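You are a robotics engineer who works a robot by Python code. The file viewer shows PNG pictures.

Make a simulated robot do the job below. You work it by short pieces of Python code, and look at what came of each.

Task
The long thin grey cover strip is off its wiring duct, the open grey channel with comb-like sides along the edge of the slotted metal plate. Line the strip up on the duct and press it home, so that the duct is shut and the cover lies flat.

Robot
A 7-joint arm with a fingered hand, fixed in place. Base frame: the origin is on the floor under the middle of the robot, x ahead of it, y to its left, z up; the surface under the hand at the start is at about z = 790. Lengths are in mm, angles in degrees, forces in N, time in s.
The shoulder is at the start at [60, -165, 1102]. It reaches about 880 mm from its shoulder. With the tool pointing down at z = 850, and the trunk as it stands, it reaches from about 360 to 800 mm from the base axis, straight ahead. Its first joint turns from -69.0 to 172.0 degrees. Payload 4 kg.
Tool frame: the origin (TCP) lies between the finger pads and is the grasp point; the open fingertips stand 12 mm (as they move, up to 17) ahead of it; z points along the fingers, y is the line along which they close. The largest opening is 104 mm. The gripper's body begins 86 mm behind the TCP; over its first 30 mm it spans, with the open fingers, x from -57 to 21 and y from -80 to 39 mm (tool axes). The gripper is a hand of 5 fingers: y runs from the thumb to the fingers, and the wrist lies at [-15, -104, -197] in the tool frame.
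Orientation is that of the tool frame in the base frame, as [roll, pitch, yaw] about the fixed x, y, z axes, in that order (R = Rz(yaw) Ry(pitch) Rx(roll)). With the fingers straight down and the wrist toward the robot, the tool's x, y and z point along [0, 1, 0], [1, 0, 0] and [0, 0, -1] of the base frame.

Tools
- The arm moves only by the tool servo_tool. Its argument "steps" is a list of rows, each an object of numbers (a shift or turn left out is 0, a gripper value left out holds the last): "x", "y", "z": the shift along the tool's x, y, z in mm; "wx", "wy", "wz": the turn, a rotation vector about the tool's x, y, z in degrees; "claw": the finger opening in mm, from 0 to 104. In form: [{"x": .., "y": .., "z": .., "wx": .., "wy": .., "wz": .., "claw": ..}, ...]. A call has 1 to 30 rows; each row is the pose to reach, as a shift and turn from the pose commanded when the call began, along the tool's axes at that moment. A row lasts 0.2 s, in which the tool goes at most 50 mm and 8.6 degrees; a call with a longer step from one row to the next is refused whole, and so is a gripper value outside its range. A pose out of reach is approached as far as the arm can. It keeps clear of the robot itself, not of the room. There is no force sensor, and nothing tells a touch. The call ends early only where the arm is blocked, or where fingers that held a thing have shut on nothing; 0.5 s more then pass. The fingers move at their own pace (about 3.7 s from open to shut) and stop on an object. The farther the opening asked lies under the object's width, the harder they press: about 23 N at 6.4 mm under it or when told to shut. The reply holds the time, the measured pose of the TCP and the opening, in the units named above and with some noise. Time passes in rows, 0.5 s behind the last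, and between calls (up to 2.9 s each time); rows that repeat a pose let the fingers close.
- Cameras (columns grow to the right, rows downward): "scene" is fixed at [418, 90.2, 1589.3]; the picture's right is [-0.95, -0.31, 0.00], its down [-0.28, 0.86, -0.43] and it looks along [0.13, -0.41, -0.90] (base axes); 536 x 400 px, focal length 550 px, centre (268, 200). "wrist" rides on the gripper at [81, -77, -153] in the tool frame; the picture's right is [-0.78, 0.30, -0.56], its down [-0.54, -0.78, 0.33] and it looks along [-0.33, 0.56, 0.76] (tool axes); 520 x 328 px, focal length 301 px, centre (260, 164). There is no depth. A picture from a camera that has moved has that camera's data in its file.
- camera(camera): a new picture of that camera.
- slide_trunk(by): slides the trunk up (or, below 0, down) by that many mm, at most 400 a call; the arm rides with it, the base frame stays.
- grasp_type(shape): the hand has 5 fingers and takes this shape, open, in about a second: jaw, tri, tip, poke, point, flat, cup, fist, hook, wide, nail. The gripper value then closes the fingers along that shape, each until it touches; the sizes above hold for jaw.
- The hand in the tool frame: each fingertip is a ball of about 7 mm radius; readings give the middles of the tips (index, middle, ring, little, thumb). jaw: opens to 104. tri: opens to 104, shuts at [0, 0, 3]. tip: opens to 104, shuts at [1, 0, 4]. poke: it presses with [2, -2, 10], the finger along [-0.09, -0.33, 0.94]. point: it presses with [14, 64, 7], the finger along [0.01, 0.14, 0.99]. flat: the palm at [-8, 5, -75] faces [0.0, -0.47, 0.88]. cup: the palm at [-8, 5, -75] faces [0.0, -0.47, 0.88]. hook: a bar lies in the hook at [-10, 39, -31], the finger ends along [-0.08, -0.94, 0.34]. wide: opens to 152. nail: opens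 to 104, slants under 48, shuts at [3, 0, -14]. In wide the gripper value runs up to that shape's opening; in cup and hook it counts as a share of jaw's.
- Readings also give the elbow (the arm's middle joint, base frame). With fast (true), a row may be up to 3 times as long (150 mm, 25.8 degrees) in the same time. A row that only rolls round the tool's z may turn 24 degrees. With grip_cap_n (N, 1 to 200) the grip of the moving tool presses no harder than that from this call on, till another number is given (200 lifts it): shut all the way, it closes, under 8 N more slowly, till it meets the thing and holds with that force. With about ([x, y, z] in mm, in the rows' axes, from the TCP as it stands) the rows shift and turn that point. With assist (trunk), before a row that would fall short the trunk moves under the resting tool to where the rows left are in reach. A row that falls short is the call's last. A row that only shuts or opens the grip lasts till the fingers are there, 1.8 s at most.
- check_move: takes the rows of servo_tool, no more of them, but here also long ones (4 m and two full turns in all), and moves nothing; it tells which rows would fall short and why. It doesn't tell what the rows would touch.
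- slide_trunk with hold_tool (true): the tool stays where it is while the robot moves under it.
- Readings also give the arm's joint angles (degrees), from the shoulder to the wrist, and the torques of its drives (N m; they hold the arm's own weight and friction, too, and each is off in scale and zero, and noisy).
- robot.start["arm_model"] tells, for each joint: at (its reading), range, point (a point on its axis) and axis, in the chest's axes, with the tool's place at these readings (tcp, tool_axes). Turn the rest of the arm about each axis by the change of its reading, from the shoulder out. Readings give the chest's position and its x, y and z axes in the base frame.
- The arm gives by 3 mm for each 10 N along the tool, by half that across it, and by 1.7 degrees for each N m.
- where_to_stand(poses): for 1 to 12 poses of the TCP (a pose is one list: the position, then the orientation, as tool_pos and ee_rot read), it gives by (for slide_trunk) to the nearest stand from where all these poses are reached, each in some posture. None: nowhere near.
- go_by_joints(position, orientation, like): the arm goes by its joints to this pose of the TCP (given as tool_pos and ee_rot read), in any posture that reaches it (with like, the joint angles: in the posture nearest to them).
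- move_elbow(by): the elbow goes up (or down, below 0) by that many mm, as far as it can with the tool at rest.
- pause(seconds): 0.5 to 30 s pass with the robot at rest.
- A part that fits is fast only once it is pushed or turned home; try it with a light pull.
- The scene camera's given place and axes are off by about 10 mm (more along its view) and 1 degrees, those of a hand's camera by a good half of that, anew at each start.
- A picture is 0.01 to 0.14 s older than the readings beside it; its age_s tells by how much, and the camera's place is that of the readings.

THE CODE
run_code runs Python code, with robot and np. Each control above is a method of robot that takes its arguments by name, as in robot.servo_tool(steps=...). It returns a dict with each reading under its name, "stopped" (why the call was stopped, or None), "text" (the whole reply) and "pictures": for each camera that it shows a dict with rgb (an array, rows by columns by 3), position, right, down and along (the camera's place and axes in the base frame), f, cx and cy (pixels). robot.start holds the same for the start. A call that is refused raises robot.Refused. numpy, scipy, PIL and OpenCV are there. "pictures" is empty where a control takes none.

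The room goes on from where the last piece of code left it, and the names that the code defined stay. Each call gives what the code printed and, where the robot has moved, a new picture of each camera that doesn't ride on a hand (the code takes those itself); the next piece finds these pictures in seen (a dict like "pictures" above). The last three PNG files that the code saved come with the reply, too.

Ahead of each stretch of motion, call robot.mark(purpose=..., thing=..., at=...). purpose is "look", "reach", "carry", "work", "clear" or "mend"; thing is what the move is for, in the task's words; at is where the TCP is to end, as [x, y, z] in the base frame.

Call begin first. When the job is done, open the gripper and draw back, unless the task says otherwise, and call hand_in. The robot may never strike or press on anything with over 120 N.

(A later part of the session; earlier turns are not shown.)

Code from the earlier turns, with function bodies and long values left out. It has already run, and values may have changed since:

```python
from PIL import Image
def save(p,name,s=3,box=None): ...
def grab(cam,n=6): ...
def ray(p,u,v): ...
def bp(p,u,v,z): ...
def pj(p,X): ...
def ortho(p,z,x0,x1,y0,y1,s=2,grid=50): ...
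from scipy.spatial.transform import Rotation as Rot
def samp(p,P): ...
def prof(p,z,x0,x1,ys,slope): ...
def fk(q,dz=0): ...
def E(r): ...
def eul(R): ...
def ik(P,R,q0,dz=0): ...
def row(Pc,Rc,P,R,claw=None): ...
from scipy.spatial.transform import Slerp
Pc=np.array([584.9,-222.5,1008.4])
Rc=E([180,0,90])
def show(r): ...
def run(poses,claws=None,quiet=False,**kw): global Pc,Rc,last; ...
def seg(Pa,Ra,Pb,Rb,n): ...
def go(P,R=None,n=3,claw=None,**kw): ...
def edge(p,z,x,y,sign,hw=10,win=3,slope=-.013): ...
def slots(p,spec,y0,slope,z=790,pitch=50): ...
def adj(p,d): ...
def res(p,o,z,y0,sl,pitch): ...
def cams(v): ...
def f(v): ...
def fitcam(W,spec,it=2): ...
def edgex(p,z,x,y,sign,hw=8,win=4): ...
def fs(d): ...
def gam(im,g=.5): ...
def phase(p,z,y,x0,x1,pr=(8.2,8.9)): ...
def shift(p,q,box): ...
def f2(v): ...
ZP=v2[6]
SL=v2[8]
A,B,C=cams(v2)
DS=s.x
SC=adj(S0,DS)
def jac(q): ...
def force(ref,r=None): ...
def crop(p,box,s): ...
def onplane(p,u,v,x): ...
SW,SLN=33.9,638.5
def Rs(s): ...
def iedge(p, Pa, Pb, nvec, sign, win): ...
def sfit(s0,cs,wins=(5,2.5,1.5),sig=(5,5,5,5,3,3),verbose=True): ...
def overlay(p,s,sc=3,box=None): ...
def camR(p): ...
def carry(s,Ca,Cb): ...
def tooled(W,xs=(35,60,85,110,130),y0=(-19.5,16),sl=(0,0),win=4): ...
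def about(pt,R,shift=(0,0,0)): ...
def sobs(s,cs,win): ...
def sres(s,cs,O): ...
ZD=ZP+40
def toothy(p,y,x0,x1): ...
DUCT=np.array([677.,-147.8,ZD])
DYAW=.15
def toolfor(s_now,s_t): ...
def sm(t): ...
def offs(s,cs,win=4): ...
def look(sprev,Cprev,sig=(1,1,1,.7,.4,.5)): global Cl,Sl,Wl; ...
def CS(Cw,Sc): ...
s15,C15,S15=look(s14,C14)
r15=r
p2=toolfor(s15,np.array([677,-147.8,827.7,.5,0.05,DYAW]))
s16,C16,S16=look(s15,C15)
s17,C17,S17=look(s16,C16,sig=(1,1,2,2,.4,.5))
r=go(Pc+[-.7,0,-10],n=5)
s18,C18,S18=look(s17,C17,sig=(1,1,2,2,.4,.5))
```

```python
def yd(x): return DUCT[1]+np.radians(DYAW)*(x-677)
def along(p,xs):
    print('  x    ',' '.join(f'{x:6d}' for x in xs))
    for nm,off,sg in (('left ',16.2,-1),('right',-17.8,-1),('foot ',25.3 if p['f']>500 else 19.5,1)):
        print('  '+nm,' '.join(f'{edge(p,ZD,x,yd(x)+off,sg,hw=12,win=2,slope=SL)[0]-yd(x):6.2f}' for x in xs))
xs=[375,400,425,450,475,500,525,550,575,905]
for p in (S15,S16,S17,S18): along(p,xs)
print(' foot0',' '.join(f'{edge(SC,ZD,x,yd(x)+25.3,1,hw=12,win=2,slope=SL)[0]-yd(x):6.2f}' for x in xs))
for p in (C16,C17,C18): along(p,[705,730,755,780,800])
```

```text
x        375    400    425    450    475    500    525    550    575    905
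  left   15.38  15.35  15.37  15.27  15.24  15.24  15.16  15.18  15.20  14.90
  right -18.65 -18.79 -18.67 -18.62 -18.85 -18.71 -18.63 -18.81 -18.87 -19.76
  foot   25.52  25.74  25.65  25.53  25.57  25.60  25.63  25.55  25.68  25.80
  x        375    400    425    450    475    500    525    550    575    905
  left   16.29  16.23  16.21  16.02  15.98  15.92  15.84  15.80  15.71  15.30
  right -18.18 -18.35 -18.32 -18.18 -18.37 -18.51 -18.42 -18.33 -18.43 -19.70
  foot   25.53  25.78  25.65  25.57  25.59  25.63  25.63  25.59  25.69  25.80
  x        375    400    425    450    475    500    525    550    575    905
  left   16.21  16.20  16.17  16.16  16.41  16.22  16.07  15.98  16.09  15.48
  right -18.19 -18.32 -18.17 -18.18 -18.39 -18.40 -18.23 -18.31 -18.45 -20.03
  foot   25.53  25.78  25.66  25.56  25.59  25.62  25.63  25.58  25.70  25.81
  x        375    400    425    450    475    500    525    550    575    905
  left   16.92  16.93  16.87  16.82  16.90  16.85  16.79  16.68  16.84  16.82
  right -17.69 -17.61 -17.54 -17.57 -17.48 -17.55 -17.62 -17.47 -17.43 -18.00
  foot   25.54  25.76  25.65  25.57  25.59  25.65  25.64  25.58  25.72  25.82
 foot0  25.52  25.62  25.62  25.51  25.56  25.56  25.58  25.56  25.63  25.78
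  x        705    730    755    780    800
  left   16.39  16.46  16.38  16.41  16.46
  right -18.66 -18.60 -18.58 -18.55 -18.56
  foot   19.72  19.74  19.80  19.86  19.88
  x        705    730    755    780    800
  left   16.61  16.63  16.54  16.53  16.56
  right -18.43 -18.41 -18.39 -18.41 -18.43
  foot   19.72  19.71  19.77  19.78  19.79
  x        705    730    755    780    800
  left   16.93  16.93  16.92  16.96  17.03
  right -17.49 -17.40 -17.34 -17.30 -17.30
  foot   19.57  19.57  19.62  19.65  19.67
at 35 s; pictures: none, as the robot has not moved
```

```python
robot.mark(purpose='work',thing='cover strip',at=[678.5,-153.4,841.5])
r=run([(np.array([678.5,-153.4,z]),Rc) for z in (825,831,836,839,840.5,841.5)])
s19,C19,S19=look(s18,C18,sig=(1,1,3,2,.4,.5));print(force(r15))
along(S19,xs);along(C19,[705,730,755,780,800])
```

```text
t 37.4 stop stopped in row 6: the held thing left the tool; the commanded pose is now the measured one pos [679.0, -152.6, 844.2] rot [-170.0, -1.3, -0.2] open 18.6 
 cmd [ 678.5 -153.4  841.5] [-169.89   -1.4    -0.01] 
 q [94.0, 17.9, -107.9, 55.9, -99.8, 93.9, -51.9] 
 tq [17.69, -0.15, 7.81, 0.68, -0.18, 0.1, 0.04] 
 tips [[8.2, 15.3, 4.0], [-8.9, 17.1, 4.9], [-25.1, -6.2, -55.2], [-36.3, -8.0, -61.6], [-0.2, -16.7, 3.1]] chest [3.2, -2.4, 1102.7]
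clock: 37.4
tool_pos: [679.0, -152.6, 844.2]
ee_rot: [-170.0, -1.3, -0.2]
opening: 18.6
shape: tri
fingertips: [[8.2, 15.3, 4.0], [-8.9, 17.1, 4.9], [-25.1, -6.2, -55.2], [-36.3, -8.0, -61.6], [-0.2, -16.7, 3.1]]
joint angles: [94.0, 17.9, -107.9, 55.9, -99.8, 93.9, -51.9]
joint torques: [17.69, -0.15, 7.81, 0.68, -0.18, 0.1, 0.04]
elbow: [388.9, -249.9, 1119.4]
joints allow a turn about the tool's z of: [30.0, -110.0]
trunk travel left (down, up): [-597.0, 313.0]
chest position: [3.2, -2.4, 1102.7]
chest axes: [[1.0, 0.0002, -0.0035], [-0.0002, 1.0, 0.0022], [0.0035, -0.0022, 1.0]]
stopped in row 6: the held thing left the tool; the commanded pose is now the measured one
fit n 32 rms 0.0793553274200467 d [-0.4   1.49 -0.57 -0.01  0.06 -0.25] pos [ 756.74 -104.46 1008.8 ]
pred  [ 676.67 -147.41  838.3    -1.73    0.14    0.56]
strip [ 677.26 -148.26  827.72    0.57   -0.18    0.21] +- [0.21 0.14 0.5  0.51 0.29 0.08]
[(1, -2, 9, -0.7)] n 32
force (array([ 1.38, -1.86,  0.09]), array([ 9.76,  0.71,  0.17, -0.86,  2.26, -0.84]))
(array([ 0.38, -1.  ,  0.18]), array([ 4.82,  0.06,  0.26, -0.19,  1.25, -0.39]))
  x        375    400    425    450    475    500    525    550    575    905
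  left   16.18  16.17  16.21  16.21  16.16  16.15  16.15  16.11  16.19  16.21
  right -17.75 -17.90 -17.90 -17.71 -17.85 -17.89 -17.65 -17.85 -17.80 -15.68
  foot   25.52  25.74  25.65  25.56  25.58  25.63  25.62  25.57  25.69  25.81
  x        705    730    755    780    800
  left   16.31  16.35  16.38  16.41  16.50
  right -17.73 -17.68 -17.61 -17.53 -17.51
  foot   19.71  19.75  19.82  19.87  19.91
at 37 s; pictures: scene, c.png
```

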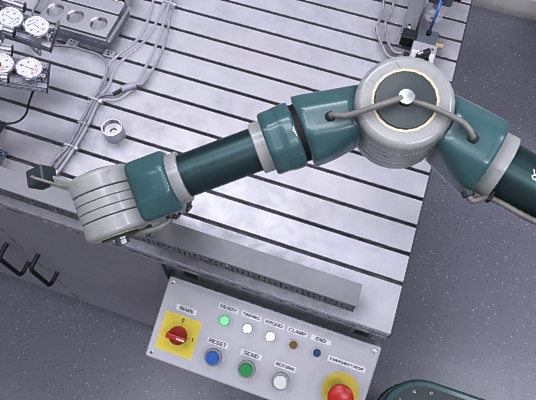

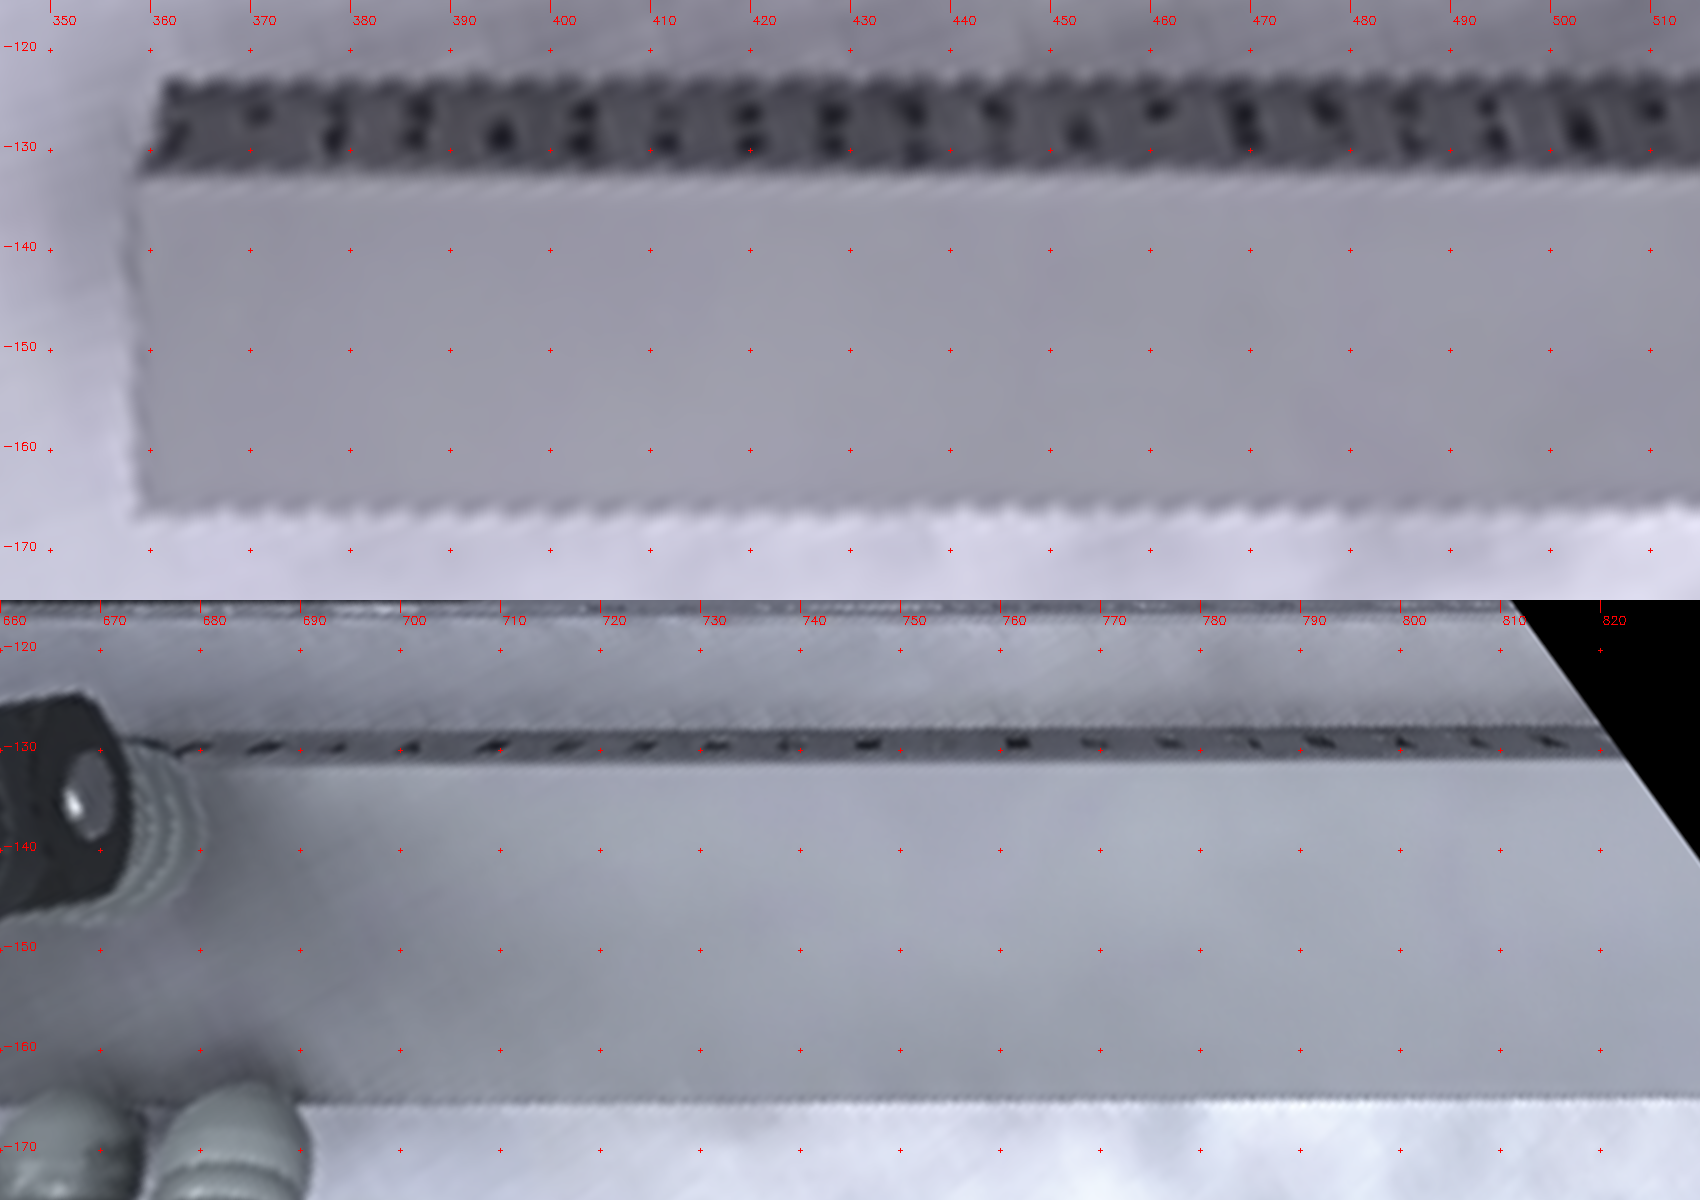

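```python
Pc=np.array(last['tool_pos']);Rc=E(last['ee_rot'])
Pe=np.array([600,-205,990.]);Re=E([180,0,80]);sl=Slerp([0,1],Rot.from_matrix([Rc,Re]))
poses=[];cl=[]
for t in np.linspace(0,1,16)[1:]:
    a=np.clip((t-.15)/.85,0,1);a=.5*a+.5*sm(a)
    P=Pc+(Pe-Pc)*[a,a,sm(t/.9)*.5+.5*t];poses.append((P,sl(a).as_matrix()));cl.append(min(90,19+110*max(0,t-.07)))
print(robot.check_move(steps=[row(Pc,Rc,*p) for p in poses])['text'])
robot.mark(purpose='clear',thing='cover strip',at=[600,-205,990])
r=run(poses,cl,grip_cap_n=200)
WF=grab('wrist',10);SF=adj(grab('scene',10),DS)
CF=fitcam(WF,{0:range(560,860,25),1:range(560,860,25),2:range(600,790,25),3:range(650,760,25)})
save(WF,'w.png');save(SF,'s.png')
Image.fromarray(np.vstack([ortho(p,ZD,x,x+340,-185,-110,s=5,grid=20) for p,x in ((SF,340),(SF,680),(CF,700),(A,700))])).save('c.png')
along(SF,list(range(375,920,45)))
```

```text
every row is in reach
fingertips at the last pose, as now bent (base frame): [[616.0, -200.0, 985.0], [614.0, -217.0, 984.0], [588.0, -228.0, 1044.0], [585.0, -239.0, 1051.0], [582.0, -202.0, 986.0]]
t 40.9 stop None pos [598.8, -205.2, 989.6] rot [-180.0, 0.1, 79.9] open 89.5 
 cmd [ 600. -205.  990.] [180.   0.  80.] 
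 q [113.2, 53.1, -105.5, 103.4, -108.8, 71.9, -116.2] 
 tq [12.4, -2.16, 10.32, -1.16, -0.58, -0.25, 0.06] 
 tips [[8.8, 52.4, 4.3], [-9.3, 52.2, 4.6], [-25.1, -6.2, -55.2], [-36.3, -8.0, -61.6], [0.2, -52.9, 2.9]] chest [4.1, -3.7, 1102.6]
fit n 37 rms 0.05032539552270598 d [ 0.87  0.47  0.61  0.02  0.   -0.15] pos [ 539.74 -112.25 1140.6 ]
  x        375    420    465    510    555    600    645    690    735    780    825    870    915
  left   16.19  16.24  16.20  16.16  16.08  16.14  16.20  16.04  16.07  16.16  16.24  16.36  16.18
  right -17.74 -17.98 -17.80 -17.73 -17.83 -17.63 -17.97 -17.68 -17.86 -17.74 -17.78 -19.01 -19.06
  foot   25.54  25.72  25.60  25.59  25.59  25.62  25.70  25.68  25.72  25.73  25.76  25.76  26.03
at 41 s; pictures: scene, w.png, s.png, c.png
```

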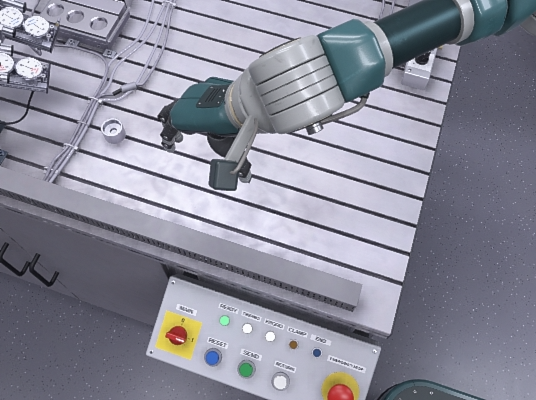

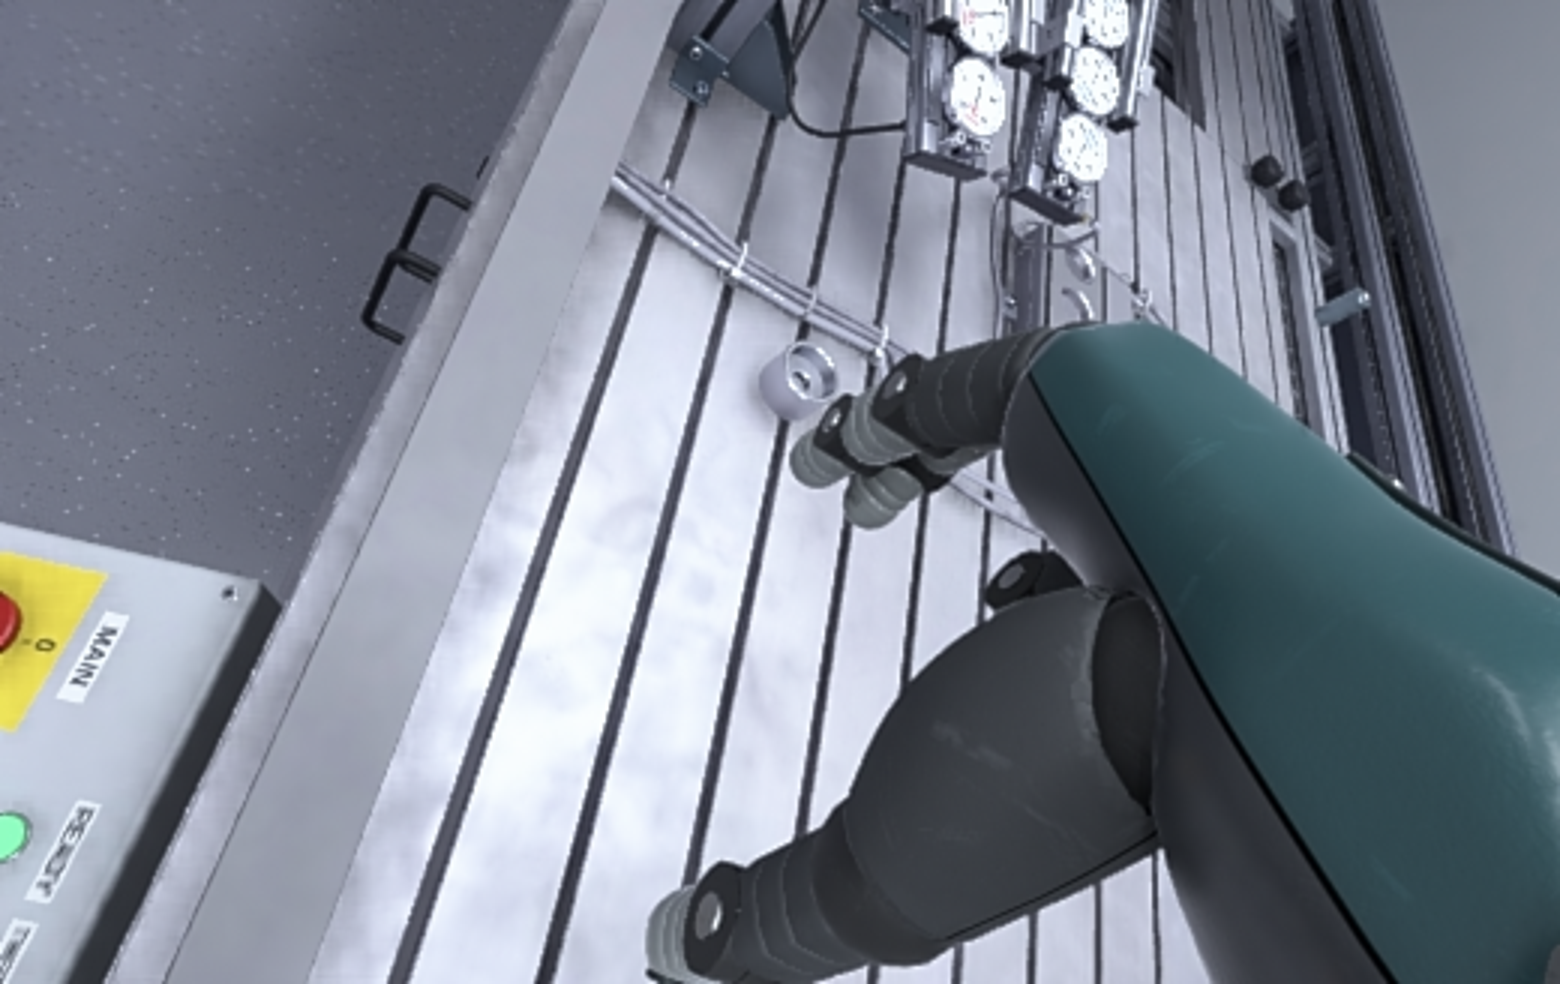

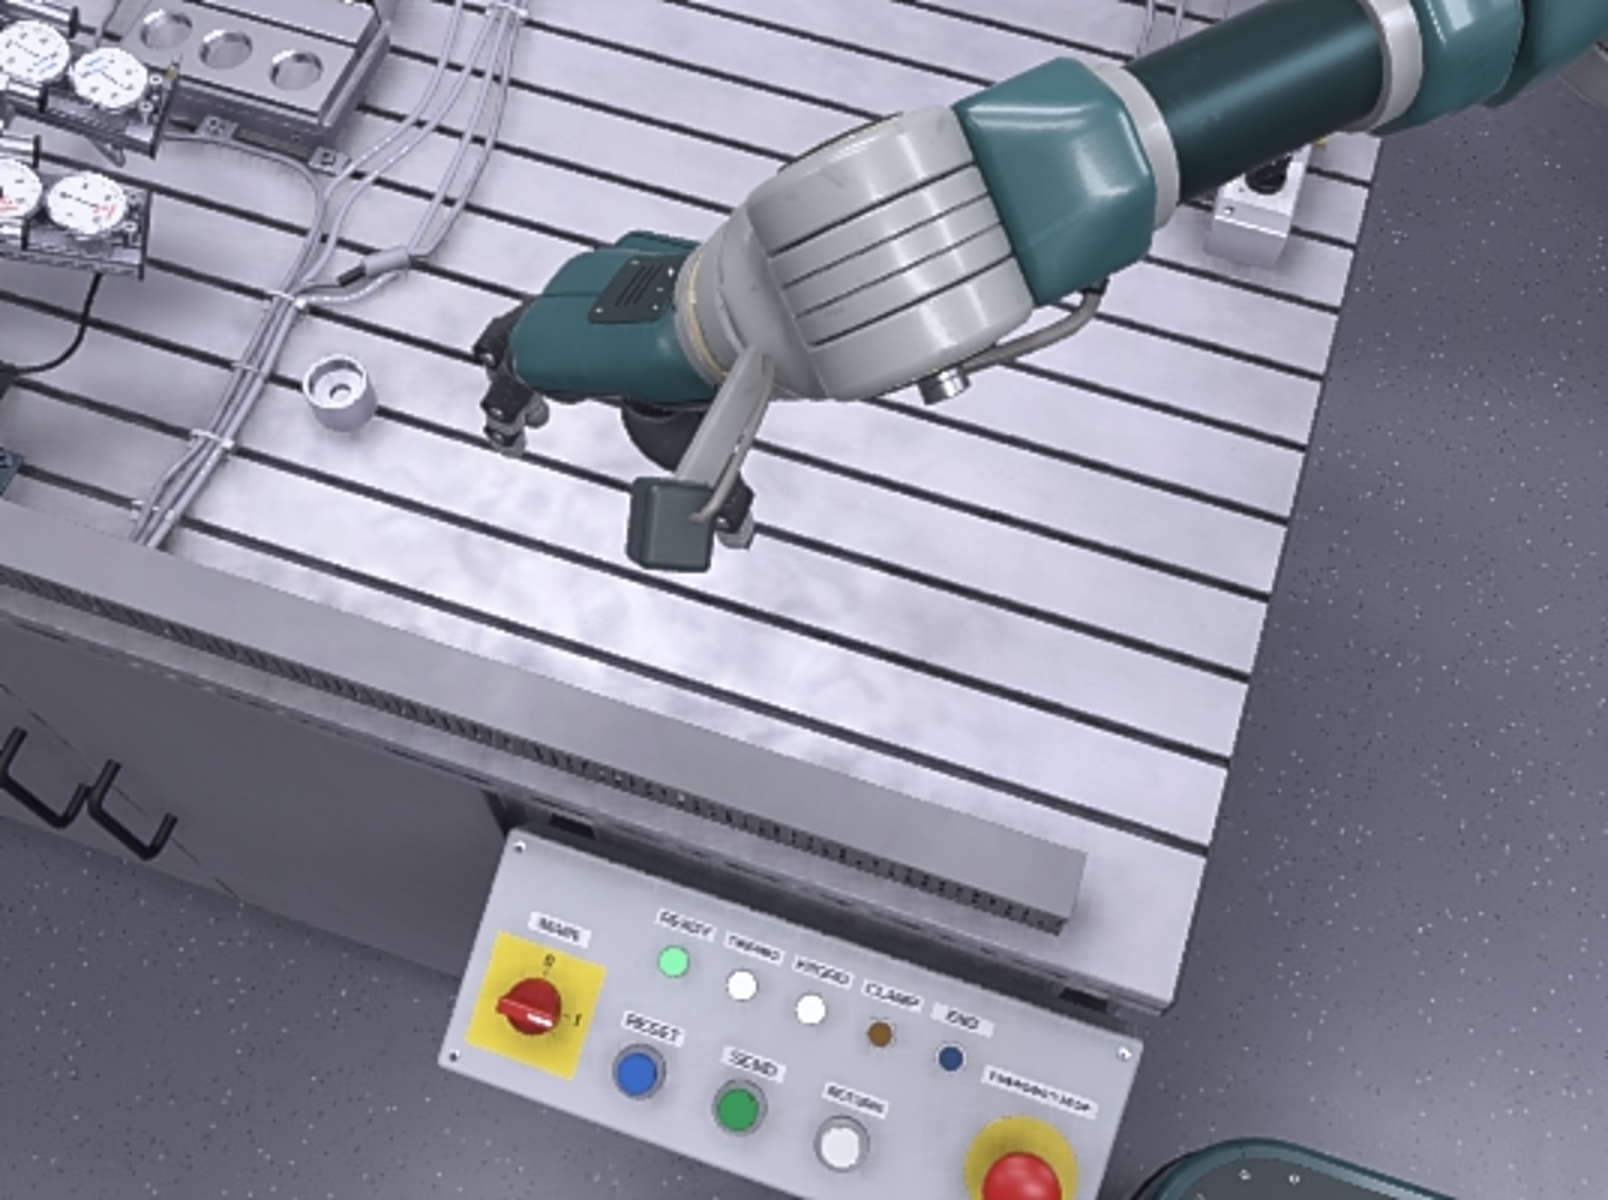

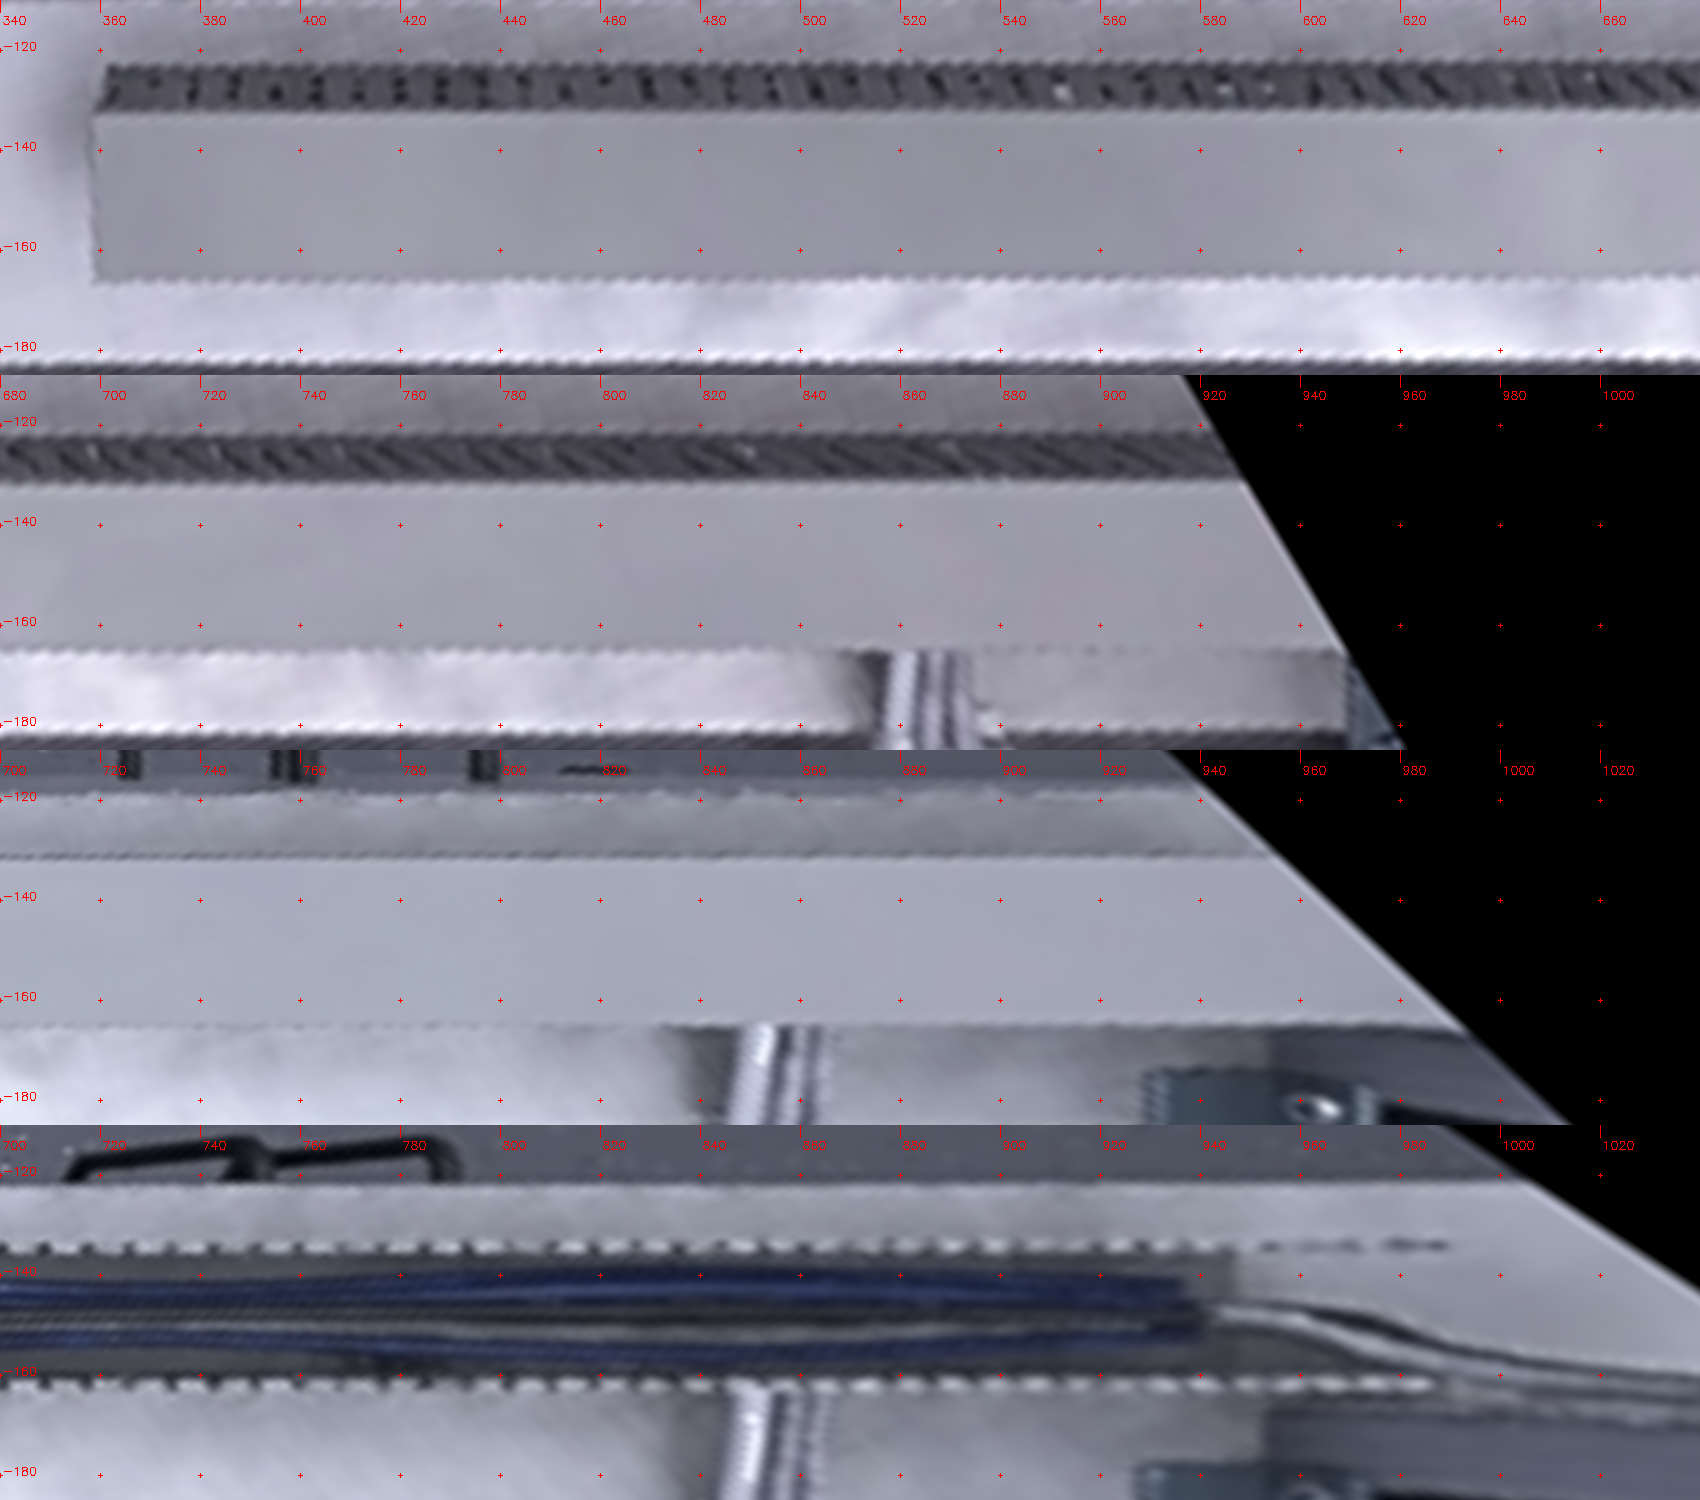

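```python
for x in (560,600,640,680,720,760,800):
    a=edge(SF,ZD,x,yd(x)-17.8,-1,hw=20,win=2,slope=SL)[0];b=edge(CF,ZD,x,yd(x)-17.5,-1,hw=20,win=2,slope=SL)[0]
    ka=(SF['position'][1]-a)/(SF['position'][2]-ZD);kb=(CF['position'][1]-b)/(CF['position'][2]-ZD)
    h=(b-a)/(ka-kb);print(x,'top over teeth',round(h,1),'centre off',round(b+kb*h+SW/2-yd(x),2))
print('cover near end',edgex(SF,ZD+1.5,358,-150,-1)[0],'duct near end',edgex(SC,ZP+2,360,-150,-1)[0])
```

```text
560 top over teeth -0.3 centre off -0.96
600 top over teeth -1.0 centre off -1.09
640 top over teeth 0.1 centre off -0.96
680 top over teeth -1.2 centre off -1.2
720 top over teeth -0.9 centre off -1.27
760 top over teeth -2.9 centre off -1.78
800 top over teeth -3.1 centre off -2.0
cover near end 358.0387345737347 duct near end 357.9498634028368
at 41 s; pictures: none, as the robot has not moved
```

```python
for x in (540,580,620,660,700,740,780,820,860,895):
    ys=np.arange(-2.5,2.5,.05)+yd(x)+16.6;g=prof(CF,ZD,x-20,x+20,ys,SL);b=ys[np.argmin(g)]
    a=edge(SF,ZD,x,yd(x)+16.2,-1,hw=20,win=2,slope=SL)[0]
    ka=(SF['position'][1]-a)/(SF['position'][2]-ZD);kb=(CF['position'][1]-b)/(CF['position'][2]-ZD)
    print(x,round(b-yd(x),2),round(a-yd(x),2),'top over teeth',round((b-a)/(ka-kb),1))
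```

```text
540 16.3 16.12 top over teeth 0.8
580 16.4 16.18 top over teeth 0.9
620 16.4 16.16 top over teeth 1.0
660 16.45 16.09 top over teeth 1.5
700 16.5 16.03 top over teeth 2.0
740 16.65 16.09 top over teeth 2.3
780 16.75 16.15 top over teeth 2.5
820 16.8 16.23 top over teeth 2.3
860 16.95 16.3 top over teeth 2.7
895 17.0 16.25 top over teeth 3.1
at 41 s; pictures: none, as the robot has not moved
```

Request:
hand_in()

```text
Handed in.
```

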